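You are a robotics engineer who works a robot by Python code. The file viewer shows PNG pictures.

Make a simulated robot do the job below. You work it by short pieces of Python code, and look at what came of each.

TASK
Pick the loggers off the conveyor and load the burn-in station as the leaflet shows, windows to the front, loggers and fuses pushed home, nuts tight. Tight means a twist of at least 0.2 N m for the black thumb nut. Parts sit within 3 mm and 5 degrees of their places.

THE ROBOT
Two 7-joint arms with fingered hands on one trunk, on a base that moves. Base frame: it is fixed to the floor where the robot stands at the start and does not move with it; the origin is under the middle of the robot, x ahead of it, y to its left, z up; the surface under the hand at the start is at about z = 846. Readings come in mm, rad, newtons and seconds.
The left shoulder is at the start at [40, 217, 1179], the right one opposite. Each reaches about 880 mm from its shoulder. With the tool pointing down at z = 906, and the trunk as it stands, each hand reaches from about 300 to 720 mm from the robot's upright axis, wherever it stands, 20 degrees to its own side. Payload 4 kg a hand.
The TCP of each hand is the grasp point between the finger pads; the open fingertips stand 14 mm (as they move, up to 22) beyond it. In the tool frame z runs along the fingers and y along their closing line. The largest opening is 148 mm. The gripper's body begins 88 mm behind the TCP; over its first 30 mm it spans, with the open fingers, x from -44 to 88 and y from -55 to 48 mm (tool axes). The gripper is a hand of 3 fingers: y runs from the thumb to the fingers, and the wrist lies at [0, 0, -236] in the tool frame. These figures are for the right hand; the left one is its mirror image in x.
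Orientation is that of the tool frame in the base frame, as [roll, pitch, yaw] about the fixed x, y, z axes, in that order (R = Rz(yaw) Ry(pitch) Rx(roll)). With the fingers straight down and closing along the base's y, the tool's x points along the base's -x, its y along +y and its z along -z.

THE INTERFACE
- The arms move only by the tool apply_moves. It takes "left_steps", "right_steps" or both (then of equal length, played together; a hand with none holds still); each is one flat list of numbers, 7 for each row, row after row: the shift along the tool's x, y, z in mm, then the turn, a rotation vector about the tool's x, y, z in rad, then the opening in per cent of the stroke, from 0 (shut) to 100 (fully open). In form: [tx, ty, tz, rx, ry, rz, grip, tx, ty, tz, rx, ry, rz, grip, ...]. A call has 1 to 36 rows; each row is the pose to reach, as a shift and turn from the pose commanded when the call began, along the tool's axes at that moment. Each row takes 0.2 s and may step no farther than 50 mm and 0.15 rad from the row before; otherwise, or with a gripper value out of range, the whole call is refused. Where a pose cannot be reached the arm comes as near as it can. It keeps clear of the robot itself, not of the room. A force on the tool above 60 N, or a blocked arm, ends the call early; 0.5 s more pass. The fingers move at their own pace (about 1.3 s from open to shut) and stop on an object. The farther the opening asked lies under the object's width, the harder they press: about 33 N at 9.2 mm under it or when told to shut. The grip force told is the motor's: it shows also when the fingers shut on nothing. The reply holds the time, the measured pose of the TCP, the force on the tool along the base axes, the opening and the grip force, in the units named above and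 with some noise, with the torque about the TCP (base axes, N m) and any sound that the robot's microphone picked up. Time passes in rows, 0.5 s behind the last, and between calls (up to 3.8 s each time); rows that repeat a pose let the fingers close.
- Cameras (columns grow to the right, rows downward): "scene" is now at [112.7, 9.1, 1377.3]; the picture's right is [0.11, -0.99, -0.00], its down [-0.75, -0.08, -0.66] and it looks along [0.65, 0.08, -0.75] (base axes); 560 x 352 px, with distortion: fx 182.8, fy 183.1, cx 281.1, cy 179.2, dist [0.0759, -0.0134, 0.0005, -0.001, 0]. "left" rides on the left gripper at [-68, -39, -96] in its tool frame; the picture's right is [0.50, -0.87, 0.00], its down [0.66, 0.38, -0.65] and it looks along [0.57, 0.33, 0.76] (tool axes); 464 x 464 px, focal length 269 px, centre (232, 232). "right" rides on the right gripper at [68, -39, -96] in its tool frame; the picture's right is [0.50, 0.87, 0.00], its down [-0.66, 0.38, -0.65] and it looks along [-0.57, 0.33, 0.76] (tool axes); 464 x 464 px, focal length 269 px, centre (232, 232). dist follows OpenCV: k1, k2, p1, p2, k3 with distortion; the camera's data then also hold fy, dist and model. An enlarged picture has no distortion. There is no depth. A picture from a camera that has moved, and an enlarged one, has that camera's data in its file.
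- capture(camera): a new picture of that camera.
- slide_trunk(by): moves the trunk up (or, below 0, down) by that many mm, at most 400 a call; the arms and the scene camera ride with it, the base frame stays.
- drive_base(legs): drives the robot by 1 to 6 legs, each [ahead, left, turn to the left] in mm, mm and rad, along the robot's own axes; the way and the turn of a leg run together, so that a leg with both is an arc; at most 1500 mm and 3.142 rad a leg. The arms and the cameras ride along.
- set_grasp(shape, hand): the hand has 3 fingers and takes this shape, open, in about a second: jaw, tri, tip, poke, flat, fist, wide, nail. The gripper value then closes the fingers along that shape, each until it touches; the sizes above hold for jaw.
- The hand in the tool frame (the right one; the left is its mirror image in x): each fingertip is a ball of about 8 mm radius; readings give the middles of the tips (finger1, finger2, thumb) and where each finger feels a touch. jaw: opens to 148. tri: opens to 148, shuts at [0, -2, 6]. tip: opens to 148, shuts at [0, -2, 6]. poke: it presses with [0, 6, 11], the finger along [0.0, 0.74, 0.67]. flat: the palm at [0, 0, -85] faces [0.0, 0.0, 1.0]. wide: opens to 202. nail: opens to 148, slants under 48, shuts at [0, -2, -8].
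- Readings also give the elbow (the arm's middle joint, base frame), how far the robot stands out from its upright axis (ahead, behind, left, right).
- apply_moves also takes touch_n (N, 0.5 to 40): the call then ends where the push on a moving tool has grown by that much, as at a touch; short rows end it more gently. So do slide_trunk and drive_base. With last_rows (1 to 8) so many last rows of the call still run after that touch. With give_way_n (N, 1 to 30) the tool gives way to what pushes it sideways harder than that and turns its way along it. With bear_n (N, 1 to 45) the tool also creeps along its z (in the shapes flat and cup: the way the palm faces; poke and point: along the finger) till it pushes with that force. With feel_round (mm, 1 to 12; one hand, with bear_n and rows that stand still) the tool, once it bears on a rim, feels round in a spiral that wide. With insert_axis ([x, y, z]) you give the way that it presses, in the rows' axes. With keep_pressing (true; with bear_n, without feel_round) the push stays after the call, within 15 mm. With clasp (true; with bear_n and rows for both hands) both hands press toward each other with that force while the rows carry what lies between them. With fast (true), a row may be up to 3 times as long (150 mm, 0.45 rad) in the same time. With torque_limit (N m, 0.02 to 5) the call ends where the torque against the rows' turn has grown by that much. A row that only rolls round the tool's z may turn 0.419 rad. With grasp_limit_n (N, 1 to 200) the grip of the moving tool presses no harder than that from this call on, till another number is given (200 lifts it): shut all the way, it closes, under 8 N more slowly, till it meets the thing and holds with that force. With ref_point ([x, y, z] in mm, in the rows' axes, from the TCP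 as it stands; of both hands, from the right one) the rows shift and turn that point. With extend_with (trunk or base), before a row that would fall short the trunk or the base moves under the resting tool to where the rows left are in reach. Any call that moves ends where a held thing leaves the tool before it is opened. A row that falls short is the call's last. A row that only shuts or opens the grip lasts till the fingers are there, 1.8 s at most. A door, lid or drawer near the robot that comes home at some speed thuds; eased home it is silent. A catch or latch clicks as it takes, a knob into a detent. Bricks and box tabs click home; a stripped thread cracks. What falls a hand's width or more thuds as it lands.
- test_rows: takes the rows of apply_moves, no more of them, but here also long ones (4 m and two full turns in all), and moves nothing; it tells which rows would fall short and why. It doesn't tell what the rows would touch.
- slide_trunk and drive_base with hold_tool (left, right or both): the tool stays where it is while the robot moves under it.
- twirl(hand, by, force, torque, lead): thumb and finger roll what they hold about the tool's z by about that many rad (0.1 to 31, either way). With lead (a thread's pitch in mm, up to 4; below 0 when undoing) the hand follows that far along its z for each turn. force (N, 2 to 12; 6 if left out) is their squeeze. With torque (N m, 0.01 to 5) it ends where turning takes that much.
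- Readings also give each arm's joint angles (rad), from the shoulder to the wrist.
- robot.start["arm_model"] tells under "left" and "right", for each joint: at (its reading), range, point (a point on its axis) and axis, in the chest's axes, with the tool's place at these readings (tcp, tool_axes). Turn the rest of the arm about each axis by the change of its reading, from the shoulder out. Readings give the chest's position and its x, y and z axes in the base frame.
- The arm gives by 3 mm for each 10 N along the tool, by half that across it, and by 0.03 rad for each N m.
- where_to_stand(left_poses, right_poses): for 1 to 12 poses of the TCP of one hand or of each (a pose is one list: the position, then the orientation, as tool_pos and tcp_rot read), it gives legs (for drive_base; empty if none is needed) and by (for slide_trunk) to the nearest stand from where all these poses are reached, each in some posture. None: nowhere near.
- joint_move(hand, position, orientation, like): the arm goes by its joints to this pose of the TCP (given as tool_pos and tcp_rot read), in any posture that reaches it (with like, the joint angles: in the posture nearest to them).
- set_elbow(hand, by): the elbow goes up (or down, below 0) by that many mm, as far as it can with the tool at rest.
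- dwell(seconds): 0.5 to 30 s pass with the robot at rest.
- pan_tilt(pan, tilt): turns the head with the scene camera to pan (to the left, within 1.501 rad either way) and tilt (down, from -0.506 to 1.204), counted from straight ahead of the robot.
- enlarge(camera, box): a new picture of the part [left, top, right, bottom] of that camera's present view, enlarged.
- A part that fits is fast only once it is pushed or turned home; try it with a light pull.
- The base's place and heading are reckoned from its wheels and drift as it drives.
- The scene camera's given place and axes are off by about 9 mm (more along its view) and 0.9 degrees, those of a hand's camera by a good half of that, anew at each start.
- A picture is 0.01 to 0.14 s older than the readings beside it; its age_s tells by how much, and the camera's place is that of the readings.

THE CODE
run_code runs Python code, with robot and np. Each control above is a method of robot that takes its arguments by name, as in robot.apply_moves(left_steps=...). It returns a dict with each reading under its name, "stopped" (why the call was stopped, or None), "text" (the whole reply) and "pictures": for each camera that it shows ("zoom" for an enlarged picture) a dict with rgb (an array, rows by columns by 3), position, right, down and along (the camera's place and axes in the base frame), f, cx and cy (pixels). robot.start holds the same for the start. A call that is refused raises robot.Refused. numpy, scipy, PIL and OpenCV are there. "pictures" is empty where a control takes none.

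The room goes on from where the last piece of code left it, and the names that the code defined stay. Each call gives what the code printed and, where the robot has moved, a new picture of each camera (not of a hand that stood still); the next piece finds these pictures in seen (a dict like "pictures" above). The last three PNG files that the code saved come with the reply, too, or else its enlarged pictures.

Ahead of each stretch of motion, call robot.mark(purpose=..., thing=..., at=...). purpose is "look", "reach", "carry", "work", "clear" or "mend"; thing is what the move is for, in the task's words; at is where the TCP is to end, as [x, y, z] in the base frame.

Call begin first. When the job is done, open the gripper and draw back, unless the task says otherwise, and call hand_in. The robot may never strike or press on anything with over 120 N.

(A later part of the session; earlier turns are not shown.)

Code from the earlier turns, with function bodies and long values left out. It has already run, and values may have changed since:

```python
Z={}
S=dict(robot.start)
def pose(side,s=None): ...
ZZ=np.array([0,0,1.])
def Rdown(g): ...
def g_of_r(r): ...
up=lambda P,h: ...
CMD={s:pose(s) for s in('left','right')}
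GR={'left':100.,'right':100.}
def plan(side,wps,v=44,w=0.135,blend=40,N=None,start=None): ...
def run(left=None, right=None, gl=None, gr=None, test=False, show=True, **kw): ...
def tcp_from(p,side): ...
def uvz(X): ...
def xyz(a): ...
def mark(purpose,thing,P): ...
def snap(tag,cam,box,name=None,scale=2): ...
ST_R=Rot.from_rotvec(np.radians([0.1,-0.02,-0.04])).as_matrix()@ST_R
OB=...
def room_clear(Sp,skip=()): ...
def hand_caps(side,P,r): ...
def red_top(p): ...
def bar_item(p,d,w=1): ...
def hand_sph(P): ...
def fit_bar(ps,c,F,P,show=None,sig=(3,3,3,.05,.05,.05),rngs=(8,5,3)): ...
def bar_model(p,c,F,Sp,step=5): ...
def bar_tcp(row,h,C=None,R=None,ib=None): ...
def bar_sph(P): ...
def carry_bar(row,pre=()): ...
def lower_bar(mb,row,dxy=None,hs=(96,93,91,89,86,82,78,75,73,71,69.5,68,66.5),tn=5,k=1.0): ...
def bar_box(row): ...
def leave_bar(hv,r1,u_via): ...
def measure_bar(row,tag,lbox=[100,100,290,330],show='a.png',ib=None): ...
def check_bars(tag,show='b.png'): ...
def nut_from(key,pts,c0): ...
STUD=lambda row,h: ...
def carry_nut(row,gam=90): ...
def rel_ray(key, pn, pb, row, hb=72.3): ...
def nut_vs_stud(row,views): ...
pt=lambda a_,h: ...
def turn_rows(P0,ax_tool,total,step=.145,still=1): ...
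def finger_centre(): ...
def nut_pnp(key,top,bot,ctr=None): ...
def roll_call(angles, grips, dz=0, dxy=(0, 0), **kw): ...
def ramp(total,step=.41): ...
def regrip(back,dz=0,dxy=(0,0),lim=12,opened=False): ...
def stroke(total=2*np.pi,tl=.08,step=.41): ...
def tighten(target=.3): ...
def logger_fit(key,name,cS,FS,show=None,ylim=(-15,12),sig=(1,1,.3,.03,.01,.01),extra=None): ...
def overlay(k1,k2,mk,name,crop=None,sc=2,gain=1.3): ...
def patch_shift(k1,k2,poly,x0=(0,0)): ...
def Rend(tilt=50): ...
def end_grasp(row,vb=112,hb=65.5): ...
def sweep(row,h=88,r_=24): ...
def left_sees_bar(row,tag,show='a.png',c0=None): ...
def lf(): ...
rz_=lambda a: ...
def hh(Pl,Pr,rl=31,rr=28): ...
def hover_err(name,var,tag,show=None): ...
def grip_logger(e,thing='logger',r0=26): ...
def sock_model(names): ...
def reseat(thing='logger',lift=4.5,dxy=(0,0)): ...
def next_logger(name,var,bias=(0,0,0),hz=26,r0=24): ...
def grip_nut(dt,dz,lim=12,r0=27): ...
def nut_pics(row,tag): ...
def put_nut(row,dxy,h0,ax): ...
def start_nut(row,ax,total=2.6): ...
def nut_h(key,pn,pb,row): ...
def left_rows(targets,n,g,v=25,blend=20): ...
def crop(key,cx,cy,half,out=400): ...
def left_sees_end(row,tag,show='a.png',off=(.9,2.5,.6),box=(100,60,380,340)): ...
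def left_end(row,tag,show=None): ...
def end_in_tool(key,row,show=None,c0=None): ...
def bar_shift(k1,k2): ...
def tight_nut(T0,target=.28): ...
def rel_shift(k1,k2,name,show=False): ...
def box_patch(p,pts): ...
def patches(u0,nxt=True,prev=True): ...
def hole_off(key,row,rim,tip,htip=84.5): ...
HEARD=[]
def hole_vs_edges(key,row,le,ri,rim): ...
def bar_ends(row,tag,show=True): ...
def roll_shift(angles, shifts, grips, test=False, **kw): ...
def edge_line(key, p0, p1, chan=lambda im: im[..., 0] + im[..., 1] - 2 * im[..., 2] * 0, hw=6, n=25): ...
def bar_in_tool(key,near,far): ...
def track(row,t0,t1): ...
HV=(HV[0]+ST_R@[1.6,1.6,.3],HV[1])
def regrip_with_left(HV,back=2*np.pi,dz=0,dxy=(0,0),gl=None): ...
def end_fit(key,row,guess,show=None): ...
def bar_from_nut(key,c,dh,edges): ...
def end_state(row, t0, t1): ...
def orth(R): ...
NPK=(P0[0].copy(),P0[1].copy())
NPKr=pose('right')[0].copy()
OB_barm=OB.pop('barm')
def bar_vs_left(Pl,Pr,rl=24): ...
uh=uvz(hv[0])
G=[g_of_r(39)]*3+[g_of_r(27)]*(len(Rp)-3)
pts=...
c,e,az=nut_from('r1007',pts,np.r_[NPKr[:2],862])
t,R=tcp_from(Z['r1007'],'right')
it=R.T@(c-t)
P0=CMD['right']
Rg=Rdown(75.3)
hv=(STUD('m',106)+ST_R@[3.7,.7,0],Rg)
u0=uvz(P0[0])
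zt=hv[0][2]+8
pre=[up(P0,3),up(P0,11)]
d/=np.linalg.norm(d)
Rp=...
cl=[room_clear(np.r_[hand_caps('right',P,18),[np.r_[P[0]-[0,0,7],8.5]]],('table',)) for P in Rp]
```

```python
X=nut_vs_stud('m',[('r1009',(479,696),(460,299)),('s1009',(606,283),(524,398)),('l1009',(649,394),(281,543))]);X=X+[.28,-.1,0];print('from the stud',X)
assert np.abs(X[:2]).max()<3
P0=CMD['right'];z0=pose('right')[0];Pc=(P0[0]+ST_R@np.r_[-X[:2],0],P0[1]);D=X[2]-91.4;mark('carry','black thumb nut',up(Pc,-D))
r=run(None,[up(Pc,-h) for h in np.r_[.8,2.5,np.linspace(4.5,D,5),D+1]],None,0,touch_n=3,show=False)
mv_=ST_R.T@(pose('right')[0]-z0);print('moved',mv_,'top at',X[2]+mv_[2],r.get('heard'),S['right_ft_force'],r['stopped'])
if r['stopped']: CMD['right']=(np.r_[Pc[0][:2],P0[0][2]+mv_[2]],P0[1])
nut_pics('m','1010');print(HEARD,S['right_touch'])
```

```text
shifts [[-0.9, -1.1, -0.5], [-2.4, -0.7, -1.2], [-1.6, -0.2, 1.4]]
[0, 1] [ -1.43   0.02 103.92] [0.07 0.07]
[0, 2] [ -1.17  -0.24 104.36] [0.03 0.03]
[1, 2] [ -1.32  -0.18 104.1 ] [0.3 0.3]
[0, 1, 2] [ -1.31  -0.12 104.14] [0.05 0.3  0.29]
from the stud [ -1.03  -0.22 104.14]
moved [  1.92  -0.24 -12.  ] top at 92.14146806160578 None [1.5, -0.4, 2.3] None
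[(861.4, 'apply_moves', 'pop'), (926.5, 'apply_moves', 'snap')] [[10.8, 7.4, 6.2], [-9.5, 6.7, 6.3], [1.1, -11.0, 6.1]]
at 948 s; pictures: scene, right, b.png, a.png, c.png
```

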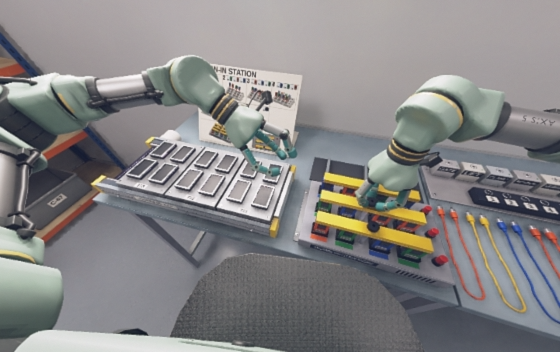

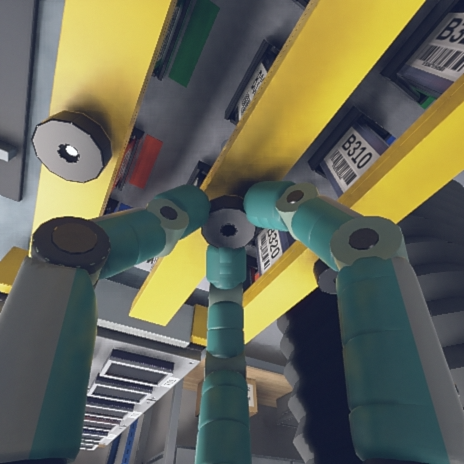

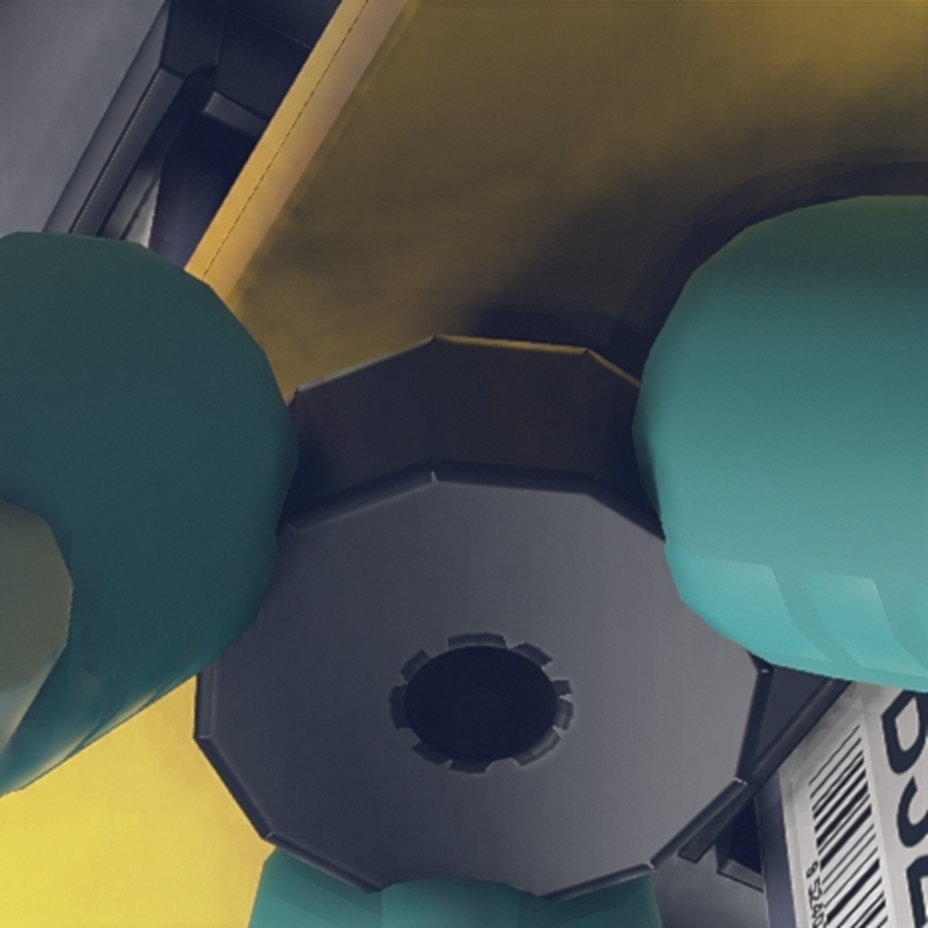

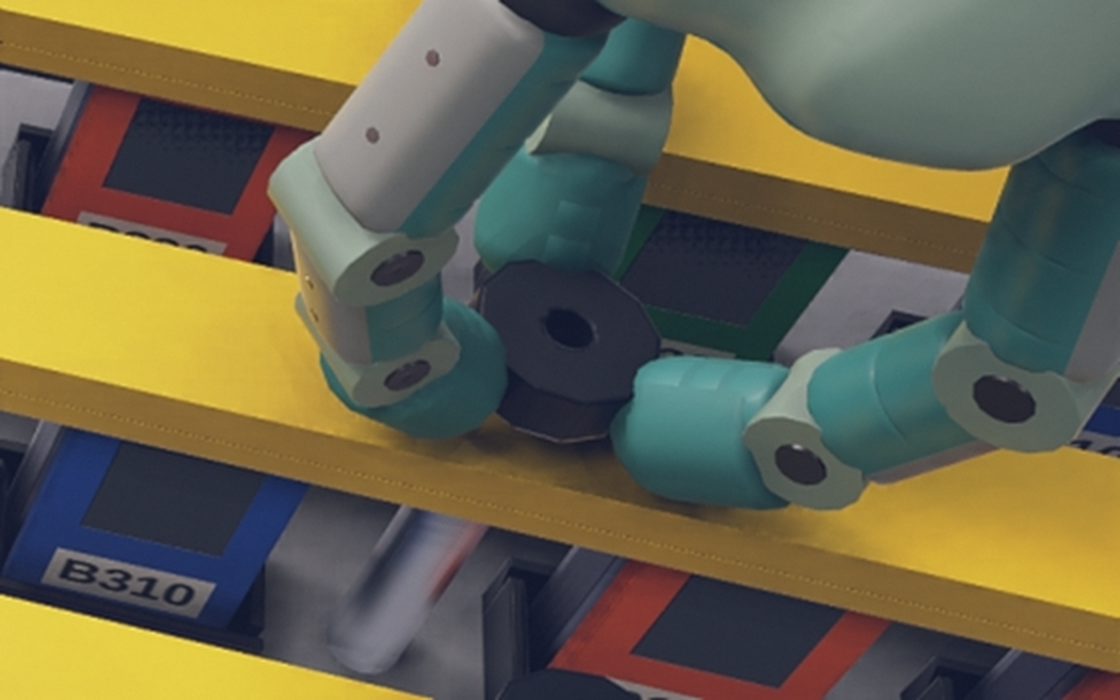

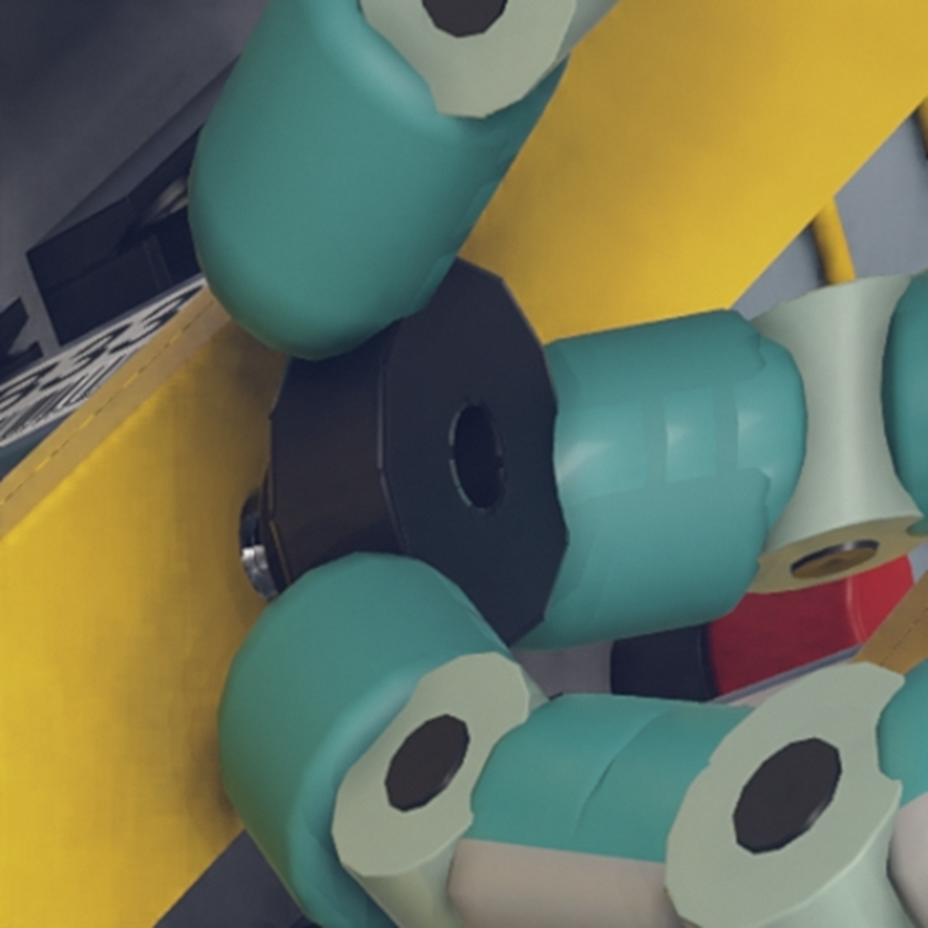

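```python
ax=np.array([.4,1.4]);P0=CMD['right'];z0=pose('right')[0];print(ST_R.T@(P0[0]-STUD('m',0)))
Rp=turn_rows(P0,np.r_[ax,0],2.5);mark('work','black thumb nut',Rp[-1])
r=run(None,Rp,None,0,bear_n=3);dz=pose('right')[0][2]-z0[2];print('sank',dz,r.get('heard'),ST_R.T@(pose('right')[0]-STUD('m',0)))
if not r['stopped']: CMD['right']=(Rp[-1][0]+dz*ZZ,Rp[-1][1])
nut_pics('m','1011');print(HEARD,S['right_touch'],ST_R.T@(CMD['right'][0]-STUD('m',0)))
```

```text
[ 4.73  0.9  92.26]
t 952.8 stopped: None
  right [ 352.4 -196.4  978.5] err [-3.78 -0.4  -0.57] [ 0.13 -0.17 -0.28] F [2.3, -2.7, 2.9] T [0.0, -0.05, 0.0] op 20.3 gf 12.1 tips [[15.7, 8.8, 5.1], [-15.5, 10.1, 6.0], [0.3, -15.6, 5.5]]
  + right_touch : [[11.0, 7.3, 5.6], [-10.6, 7.7, 6.4], [0.6, -11.1, 5.6]]
  + right joints allow a turn about the tool's z of : [0.175, -6.283]
sank -0.6000000000000227 None [-1.1  -2.01 91.7 ]
[(861.4, 'apply_moves', 'pop'), (926.5, 'apply_moves', 'snap')] [[11.0, 7.3, 5.6], [-10.6, 7.7, 6.4], [0.6, -11.1, 5.6]] [ 2.45 -0.66 91.66]
at 953 s; pictures: scene, right, b.png, a.png, c.png
```

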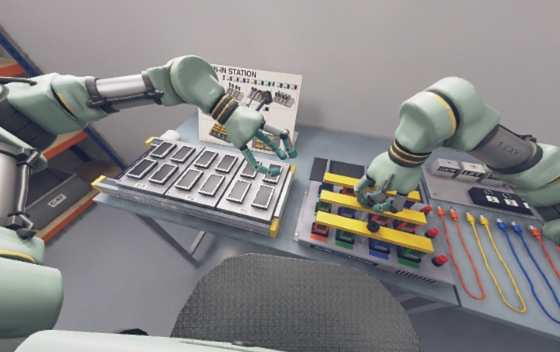

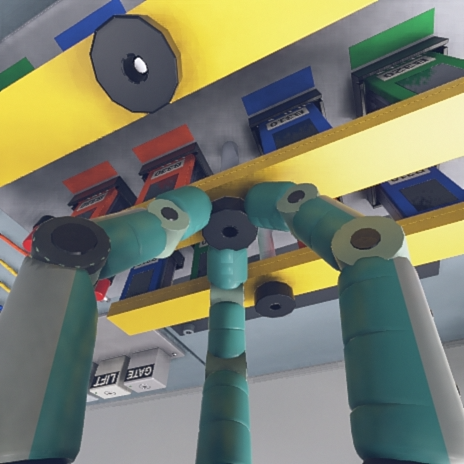

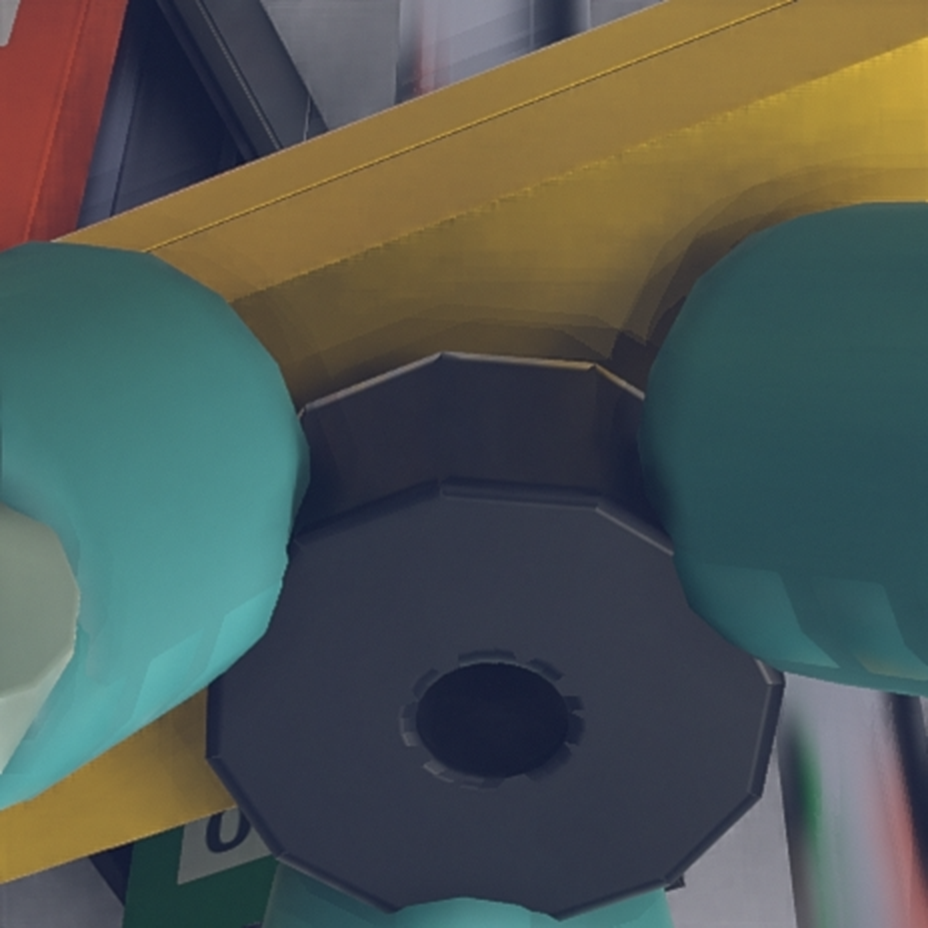

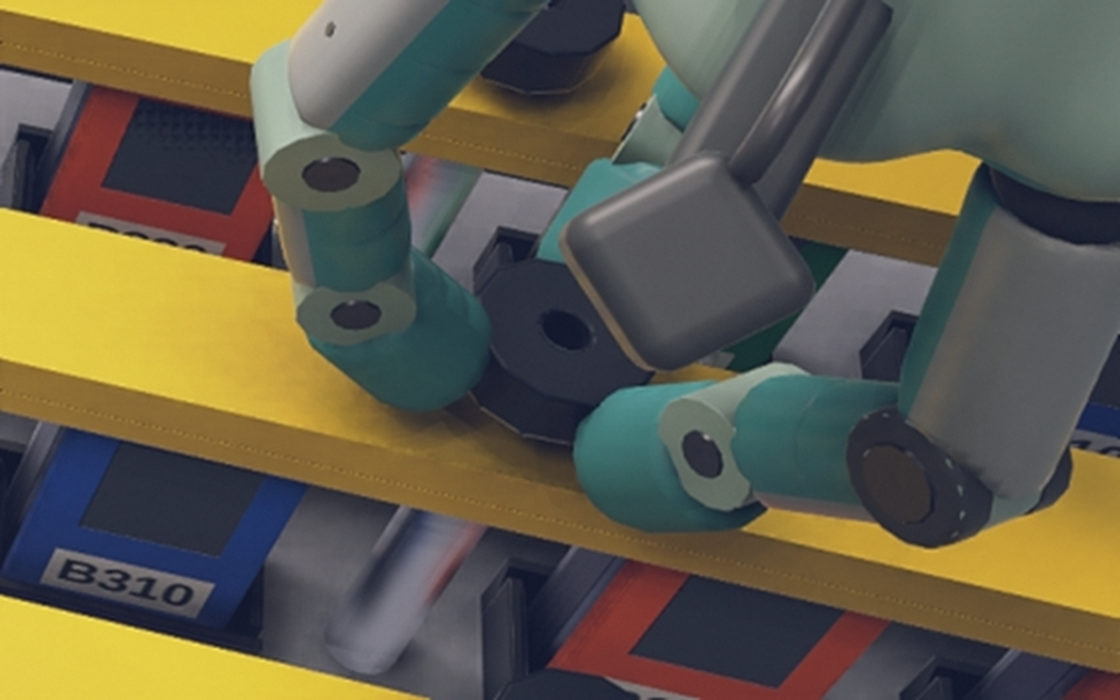

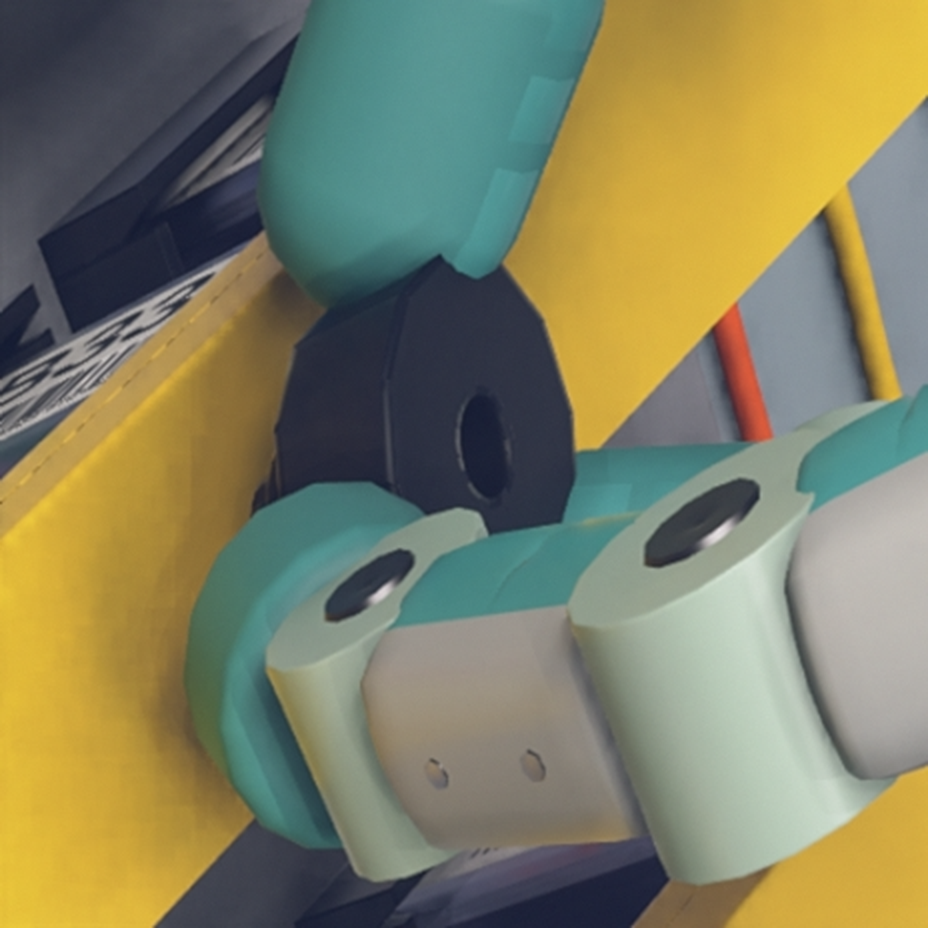

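```python
r=regrip(2*np.pi,dz=0,dxy=(ST_R@[2.1,.5,0])[:2]);snap('r1012a','right',[182,162,272,252],'a.png',2);print(finger_centre())
if not r['stopped']: r=stroke(2*np.pi,tl=.1)
snap('r1012','right',[182,162,272,252],'b.png',2);print(HEARD,finger_centre())
```

```text
t 958.2 None | pos [ 2.38 -2.24 89.5 ] gam -67.8 F [0.5, -0.7, -0.4] T [-0.02, 0.0, 0.02] gf 9.7 tips [[15.7, 8.4, 6.1], [-13.8, 7.5, 6.1], [-0.2, -18.0, 6.1]] room [6.283, -0.175] 
[ 1.21 -0.83]
t 962.2 None | pos [ 2.4  -2.34 88.  ] gam -67.9 F [1.7, -0.3, 0.2] T [-0.06, -0.02, 0.01] gf 12.3 tips [[16.1, 8.8, 5.2], [-13.6, 7.6, 5.1], [-0.3, -16.9, 5.3]] room [0.175, -6.283] 
[(861.4, 'apply_moves', 'pop'), (926.5, 'apply_moves', 'snap')] [1.6  0.04]
at 962 s; pictures: scene, a.png, b.png
```

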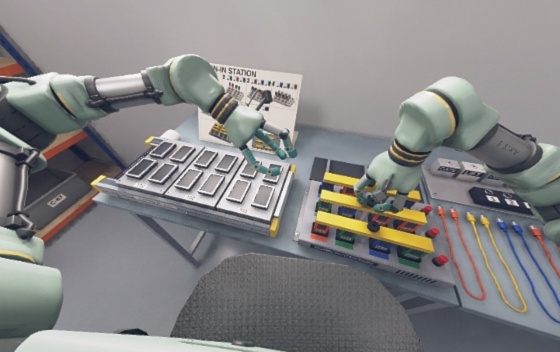

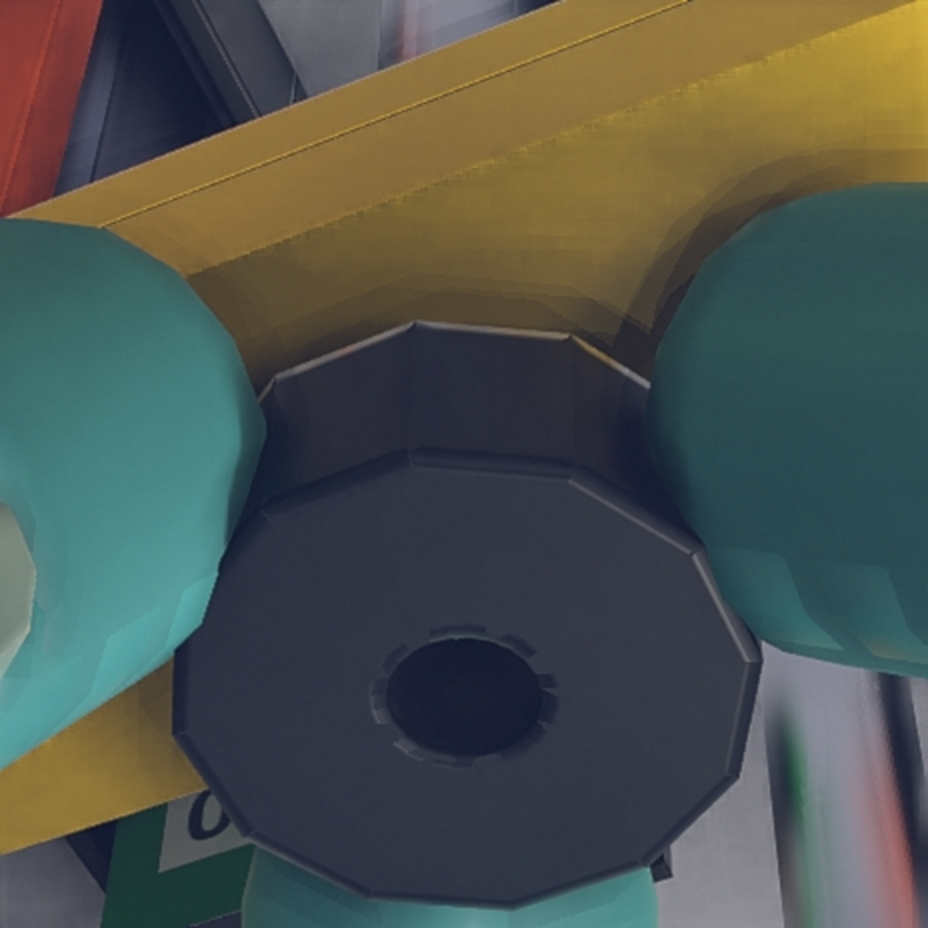

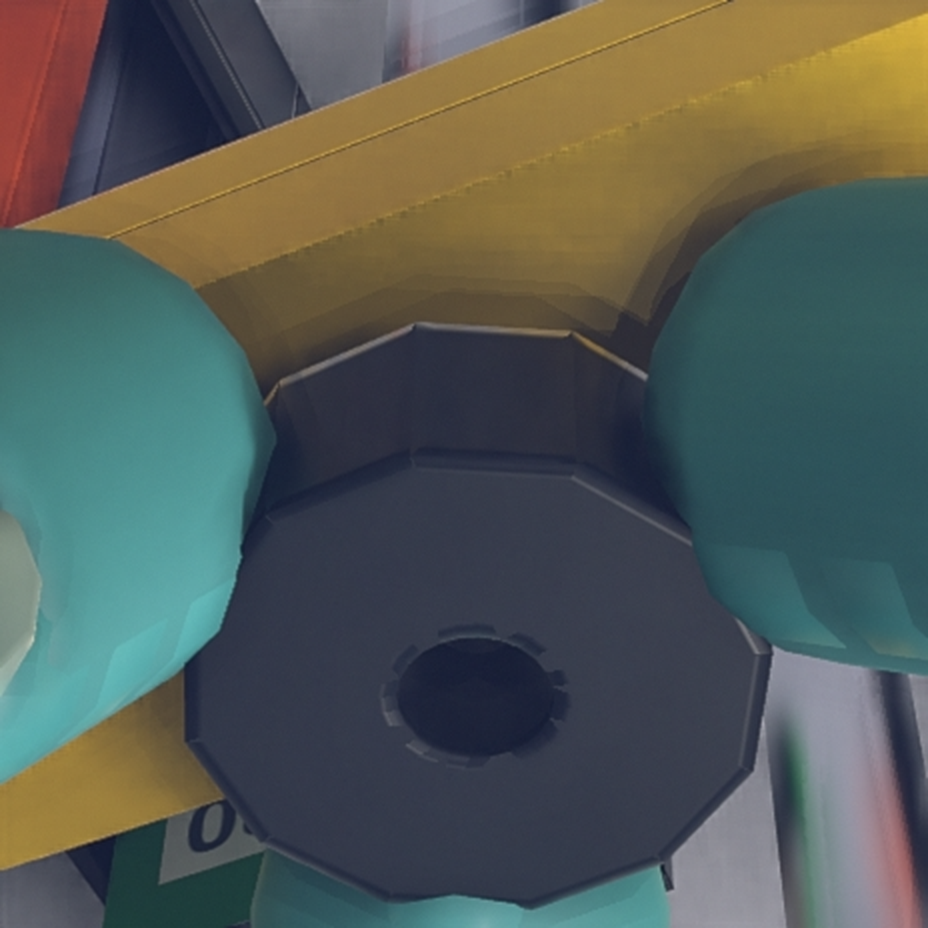

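```python
r=regrip(2*np.pi,dz=-1.2,dxy=(ST_R@[-.4,.6,0])[:2])
if not r['stopped']: r=stroke(2*np.pi,tl=.1)
snap('r1013','right',[182,162,272,252],'a.png',2);print(HEARD,finger_centre())
if not r['stopped']: r=regrip(2*np.pi,dz=0)
if not r['stopped']: r=stroke(2*np.pi,tl=.1)
snap('r1014','right',[182,162,272,252],'b.png',2);print(HEARD,finger_centre())
check_bars('1014');bar_ends('m','1014',False);end_state('m','1006','1014')
```

```text
t 967.1 None | pos [ 1.96  0.13 90.59] gam -68.0 F [-0.3, -0.5, 0.3] T [0.02, 0.0, 0.03] gf 8.3 tips [[15.5, 9.0, 5.9], [-14.5, 8.4, 5.6], [0.0, -17.4, 5.3]] room [6.283, -0.175] 
t 971.1 None | pos [ 2.02 -0.89 90.39] gam -68.0 F [2.0, -2.8, -0.1] T [0.0, -0.03, -0.01] gf 12.2 tips [[15.5, 9.0, 5.9], [-14.8, 9.3, 5.4], [0.1, -17.9, 4.7]] room [0.175, -6.283] 
[(861.4, 'apply_moves', 'pop'), (926.5, 'apply_moves', 'snap')] [ 0.26 -0.13]
t 977.1 None | pos [ 1.62  0.25 90.29] gam -68.0 F [-0.3, -0.4, 0.7] T [0.01, 0.01, 0.01] gf 11.8 tips [[15.5, 9.0, 5.9], [-14.6, 7.5, 5.0], [0.0, -18.2, 5.9]] room [6.283, -0.175] 
t 981.6 None | pos [ 0.91  0.58 90.89] gam -67.7 F [-3.2, 1.0, 0.0] T [0.01, 0.03, 0.07] gf 12.1 tips [[15.5, 9.0, 5.9], [-15.2, 9.0, 5.0], [-0.5, -18.1, 4.9]] room [0.175, -6.283] 
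[(861.4, 'apply_moves', 'pop'), (926.5, 'apply_moves', 'snap')] [ 0.15 -0.21]
b [-4.52  1.17 77.16] [ 0.57 -0.08 -0.08] (0.11, 111, 165)
m [-3.23  1.49 76.96] [ 0.5   0.21 -0.04] (0.08, 147, 165)
f [-2.11  2.61 77.24] [0.74 0.02 0.29] (0.07, 162, 165)
right end moved across, up [-0.01  0.18] (array([ 3.1 , -2.99]), np.float64(0.007)) (array([ 2.62, -2.62]), np.float64(0.126))
at 982 s; pictures: scene, a.png, b.png
```

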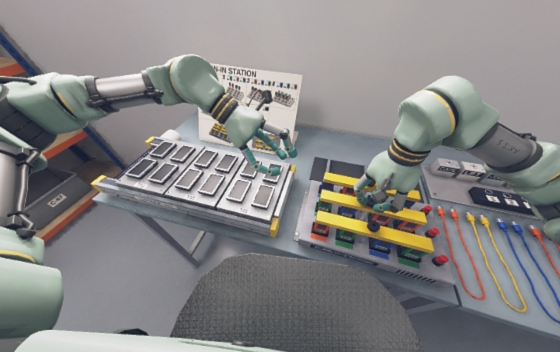

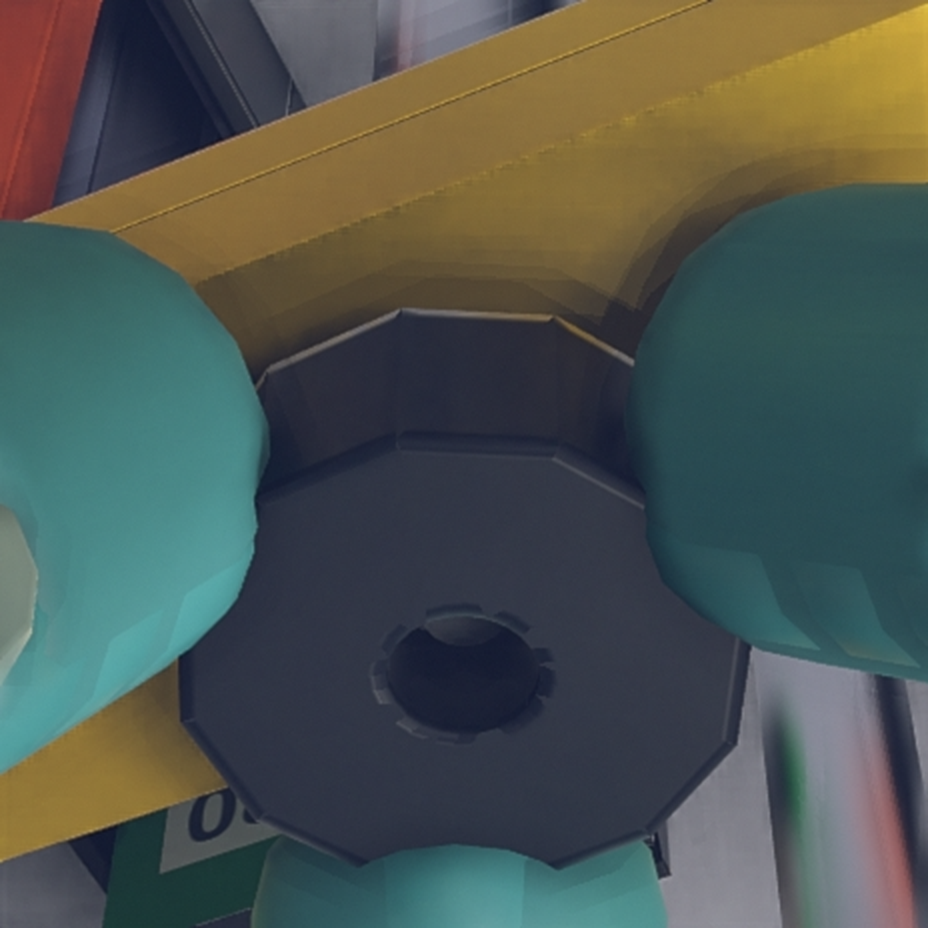

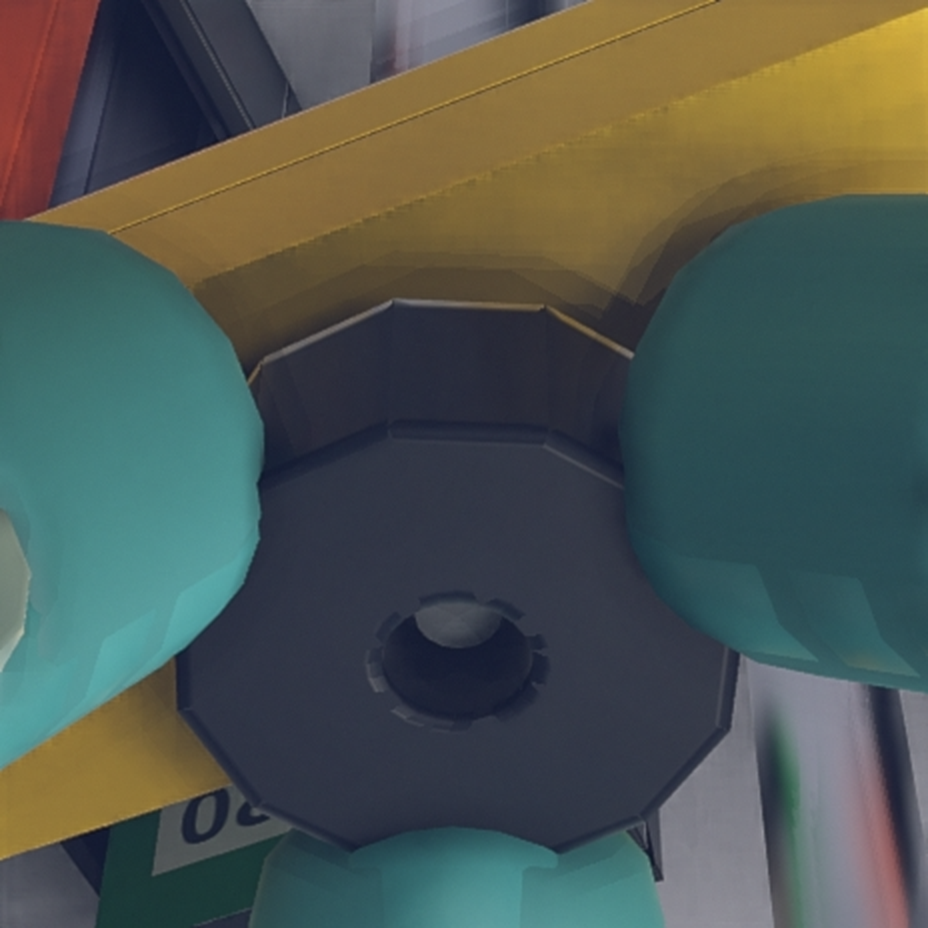

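```python
robot.mark(purpose='work',thing='black thumb nut',at=[float(x) for x in CMD['right'][0]])
r=regrip_with_left(HV,dz=1.3,dxy=(ST_R@[-.3,0,0])[:2])
if not r['stopped']: r=stroke(3.7,tl=.08)
snap('r1015','right',[152,132,312,292],'a.png',2);snap('r1015n','right',[182,162,272,252],'b.png',2);snap('l1015','left',[82,82,382,382],'c.png',2);print(HEARD,finger_centre())
e=end_fit('l1015','m',[1,-19,-25]);print(ST_R.T@(pose('left')[0]-STUD('m',0)))
```

```text
t 987.0 None | pos [ 1.06  0.41 90.89] gam -67.9 F [-0.9, 1.0, -0.3] T [0.01, 0.03, 0.02] gf 8.6 tips [[15.5, 9.0, 5.9], [-15.4, 7.7, 5.5], [0.9, -17.7, 5.5]] room [6.283, -0.175] 
t 989.7 None | pos [ 1.14  1.26 88.19] gam 79.9 F [1.3, 3.3, 0.1] T [-0.02, -0.01, 0.09] gf 12.3 tips [[15.0, 10.2, 5.9], [-15.4, 7.7, 5.5], [0.9, -17.7, 5.5]] room [2.793, -4.014] 
[(861.4, 'apply_moves', 'pop'), (926.5, 'apply_moves', 'snap')] [ 0.53 -0.03]
l1015 bar point from the TCP [  3.97 -17.44 -23.92] [-0.97  0.41  0.13] (0.13, 148, 156)
[ -0.14 135.47  98.95]
at 990 s; pictures: scene, right, left, a.png, b.png, c.png
```

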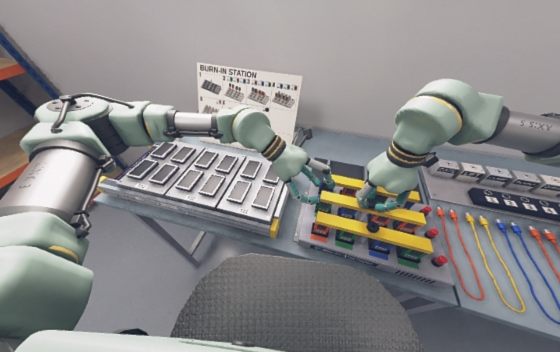

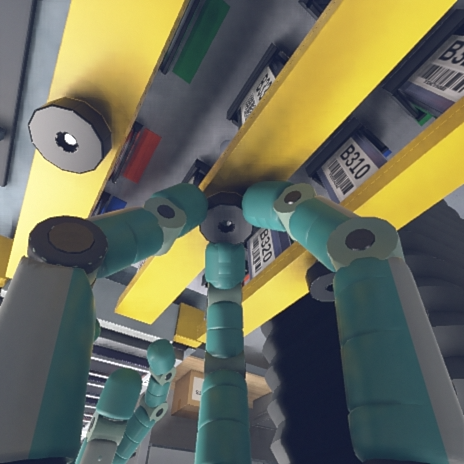

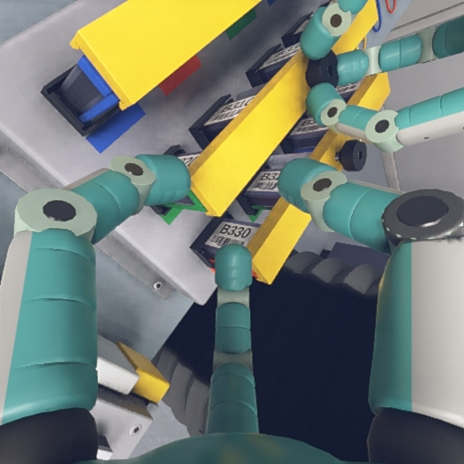

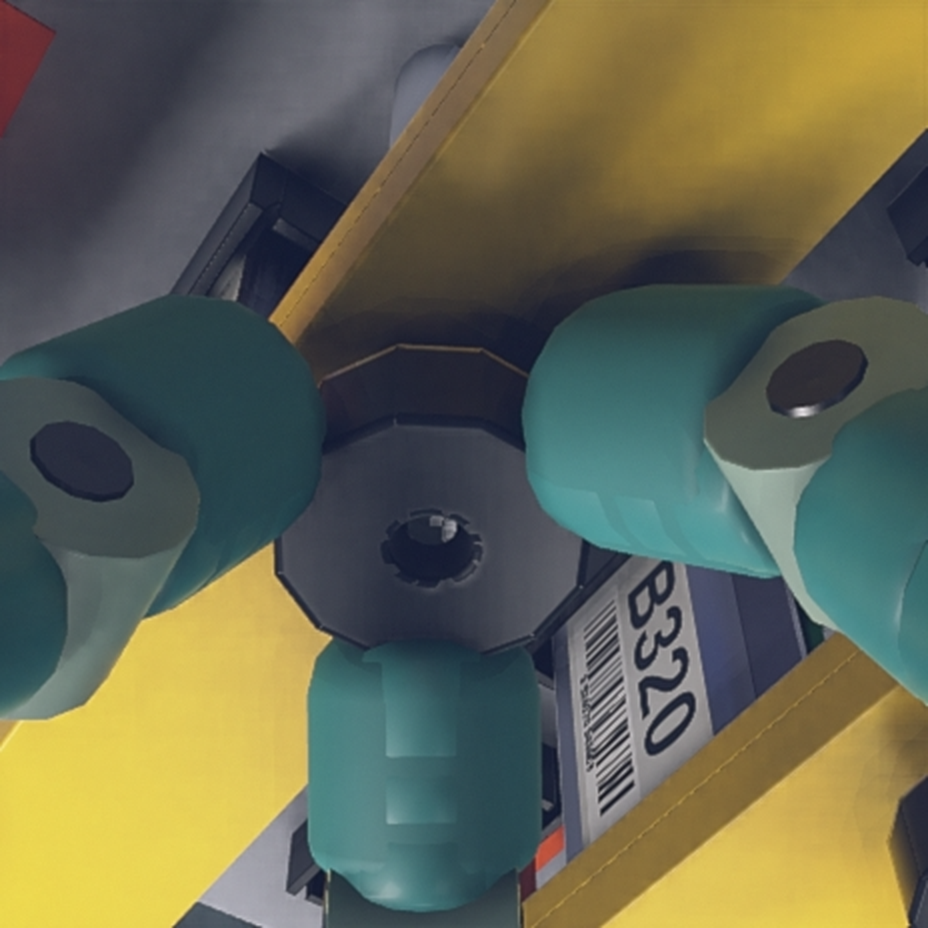

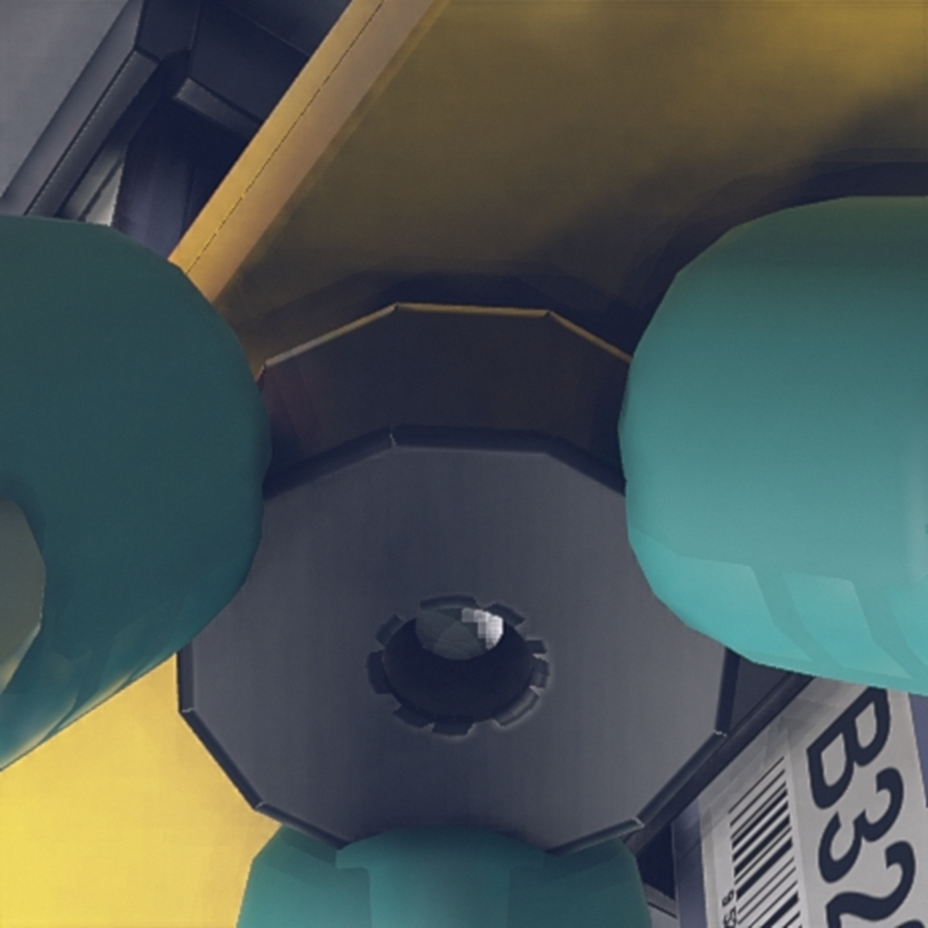

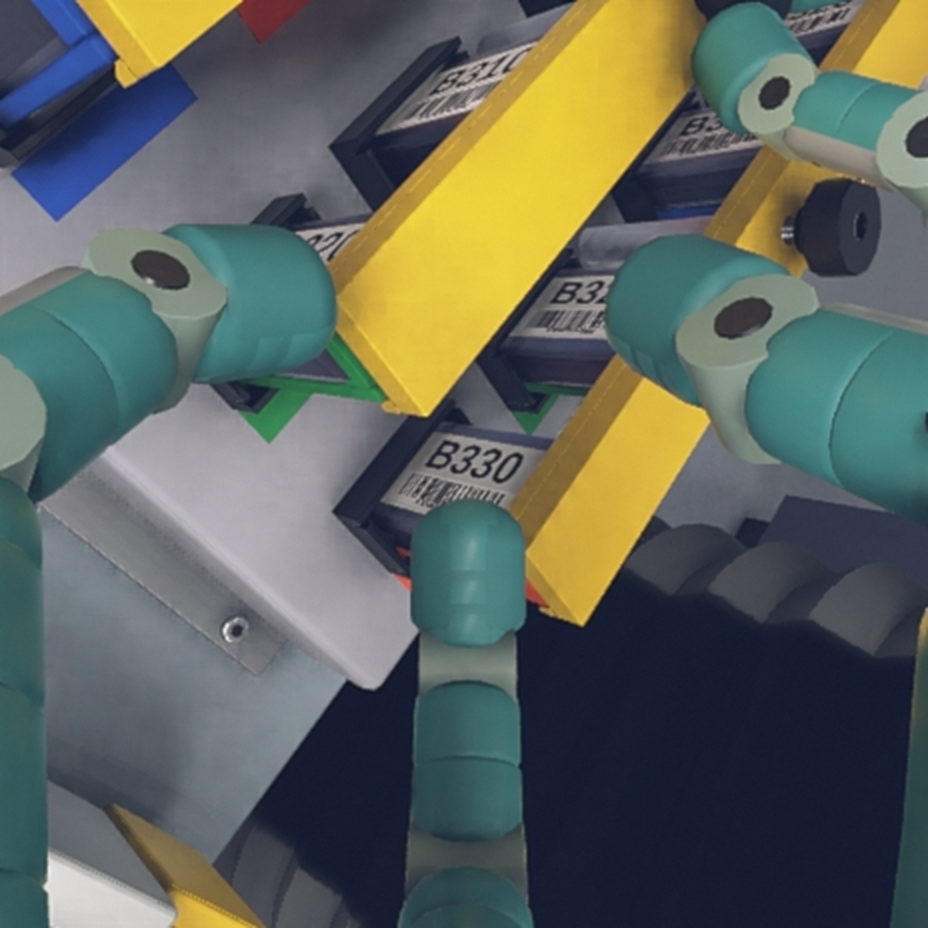

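```python
c,F=nut_pnp('r1015n',[(391,434),(546,441),(727,736),(642,826),(258,809),(180,712)],[(397,304),(549,311),(264,365)],ctr=(0,0))
o=bar_from_nut('r1015',c,15.1,[((920,136),(795,272)),((300,793),(184,917)),((538,12),(318,318)),((12,727),(3,742))])
snap('l1015z','left',[176,170,236,230],'a.png',2);bar_ends('m','1015',False);end_state('m','988','1015');end_state('m','1006','1015');check_bars('1015')
```

```text
pnp 1.7 in tool [0.23 0.63 1.13] axis leans [0.12 0.16] yaw 16.95488904292878
[-14.22 -36.87] 0.04
[-13.66  58.76] 0.04
[ 14.65 -20.37] 0.2
[15.15 55.52] 0.02
right end moved across, up [ 1.36 -1.99] (array([-20.24,  11.25]), np.float64(0.008)) (array([-13.47,  12.32]), np.float64(0.02))
right end moved across, up [-0.01 -0.36] (array([-4.6 ,  6.94]), np.float64(0.006)) (array([-3.63,  6.06]), np.float64(0.134))
b [-5.68  1.64 78.48] [ 0.84 -0.    0.22] (0.11, 106, 165)
m [-3.01  1.4  76.75] [ 0.44  0.25 -0.09] (0.08, 149, 165)
f [-2.13  2.64 77.29] [0.73 0.07 0.28] (0.07, 162, 165)
at 990 s; pictures: a.png
```

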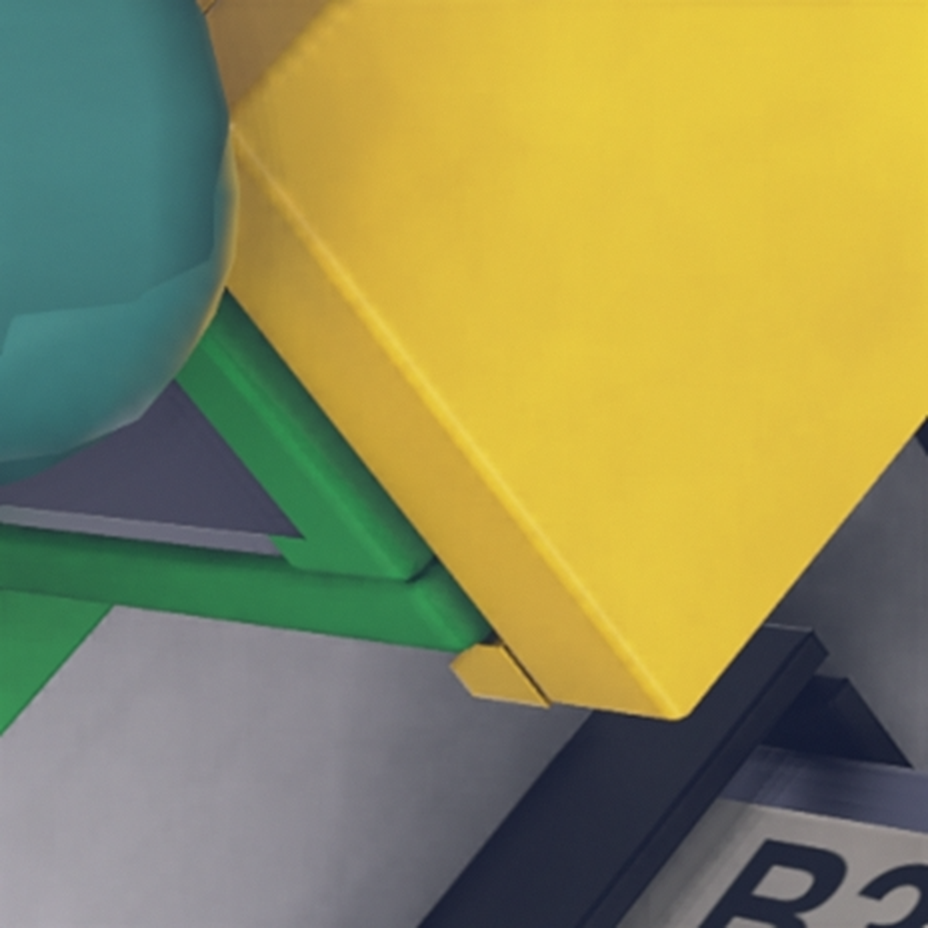

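```python
PL=CMD['left'];dl=ST_R@[.6,-22.4,-19.2];Lp=[(PL[0]+dl*s,PL[1]) for s in(.25,.6,.88,1,1)]
mark('reach','yellow bar',Lp[-1]);r=run(Lp,None,GR['left'],None);lf()
snap('l1016','left',[82,82,382,382],'a.png',2);e=end_fit('l1016','m',[3.3,5,-5]);print(HEARD)
snap('l1016z','left',[160,200,230,270],'b.png',2);bar_ends('m','1016',False);end_state('m','1015','1016')
for k,g in(('l991',[.4,2.5,-2]),('l992',[.4,2.5,-2]),('l993',[.4,2.5,-2])): end_fit(k,'m',g)
```

```text
t 991.6 stopped: None
  left [384.1 -86.6 966.1] err [-0.5   0.36 -1.53] [ 0.06  0.16 -0.42] F [0.3, -0.5, -0.1] T [0.02, -0.02, 0.03] op 47.0 gf 0.0 tips [[-27.1, 15.2, 5.7], [27.5, 15.5, 6.3], [0.2, -31.2, 4.5]]
  + right_touch : [[10.9, 6.8, 5.8], [-9.9, 7.3, 5.0], [1.4, -12.6, 6.3]]
  + left joints allow a turn about the tool's z of : [2.094, -5.411]
   left force (across, along, up) [0.06 0.1  0.25] right [-0.04 -0.1   0.43]
l1016 bar point from the TCP [ 2.16  4.44 -5.02] [-0.97  0.93  0.17] (0.15, 146, 150)
[(861.4, 'apply_moves', 'pop'), (926.5, 'apply_moves', 'snap')]
right end moved across, up [ 0.02 -0.02] (array([-0.44, -0.41]), np.float64(0.001)) (array([-0.38, -0.38]), np.float64(0.003))
l991 bar point from the TCP [ 0.84  1.87 -2.38] [-1.02  0.92  0.42] (0.18, 137, 140)
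l992 bar point from the TCP [ 1.22  2.14 -1.21] [-0.83  1.02  0.46] (0.17, 138, 141)
l993 bar point from the TCP [ 1.27  2.16 -1.7 ] [-0.39  1.01  1.29] (0.19, 136, 140)
at 992 s; pictures: scene, left, a.png, b.png
```

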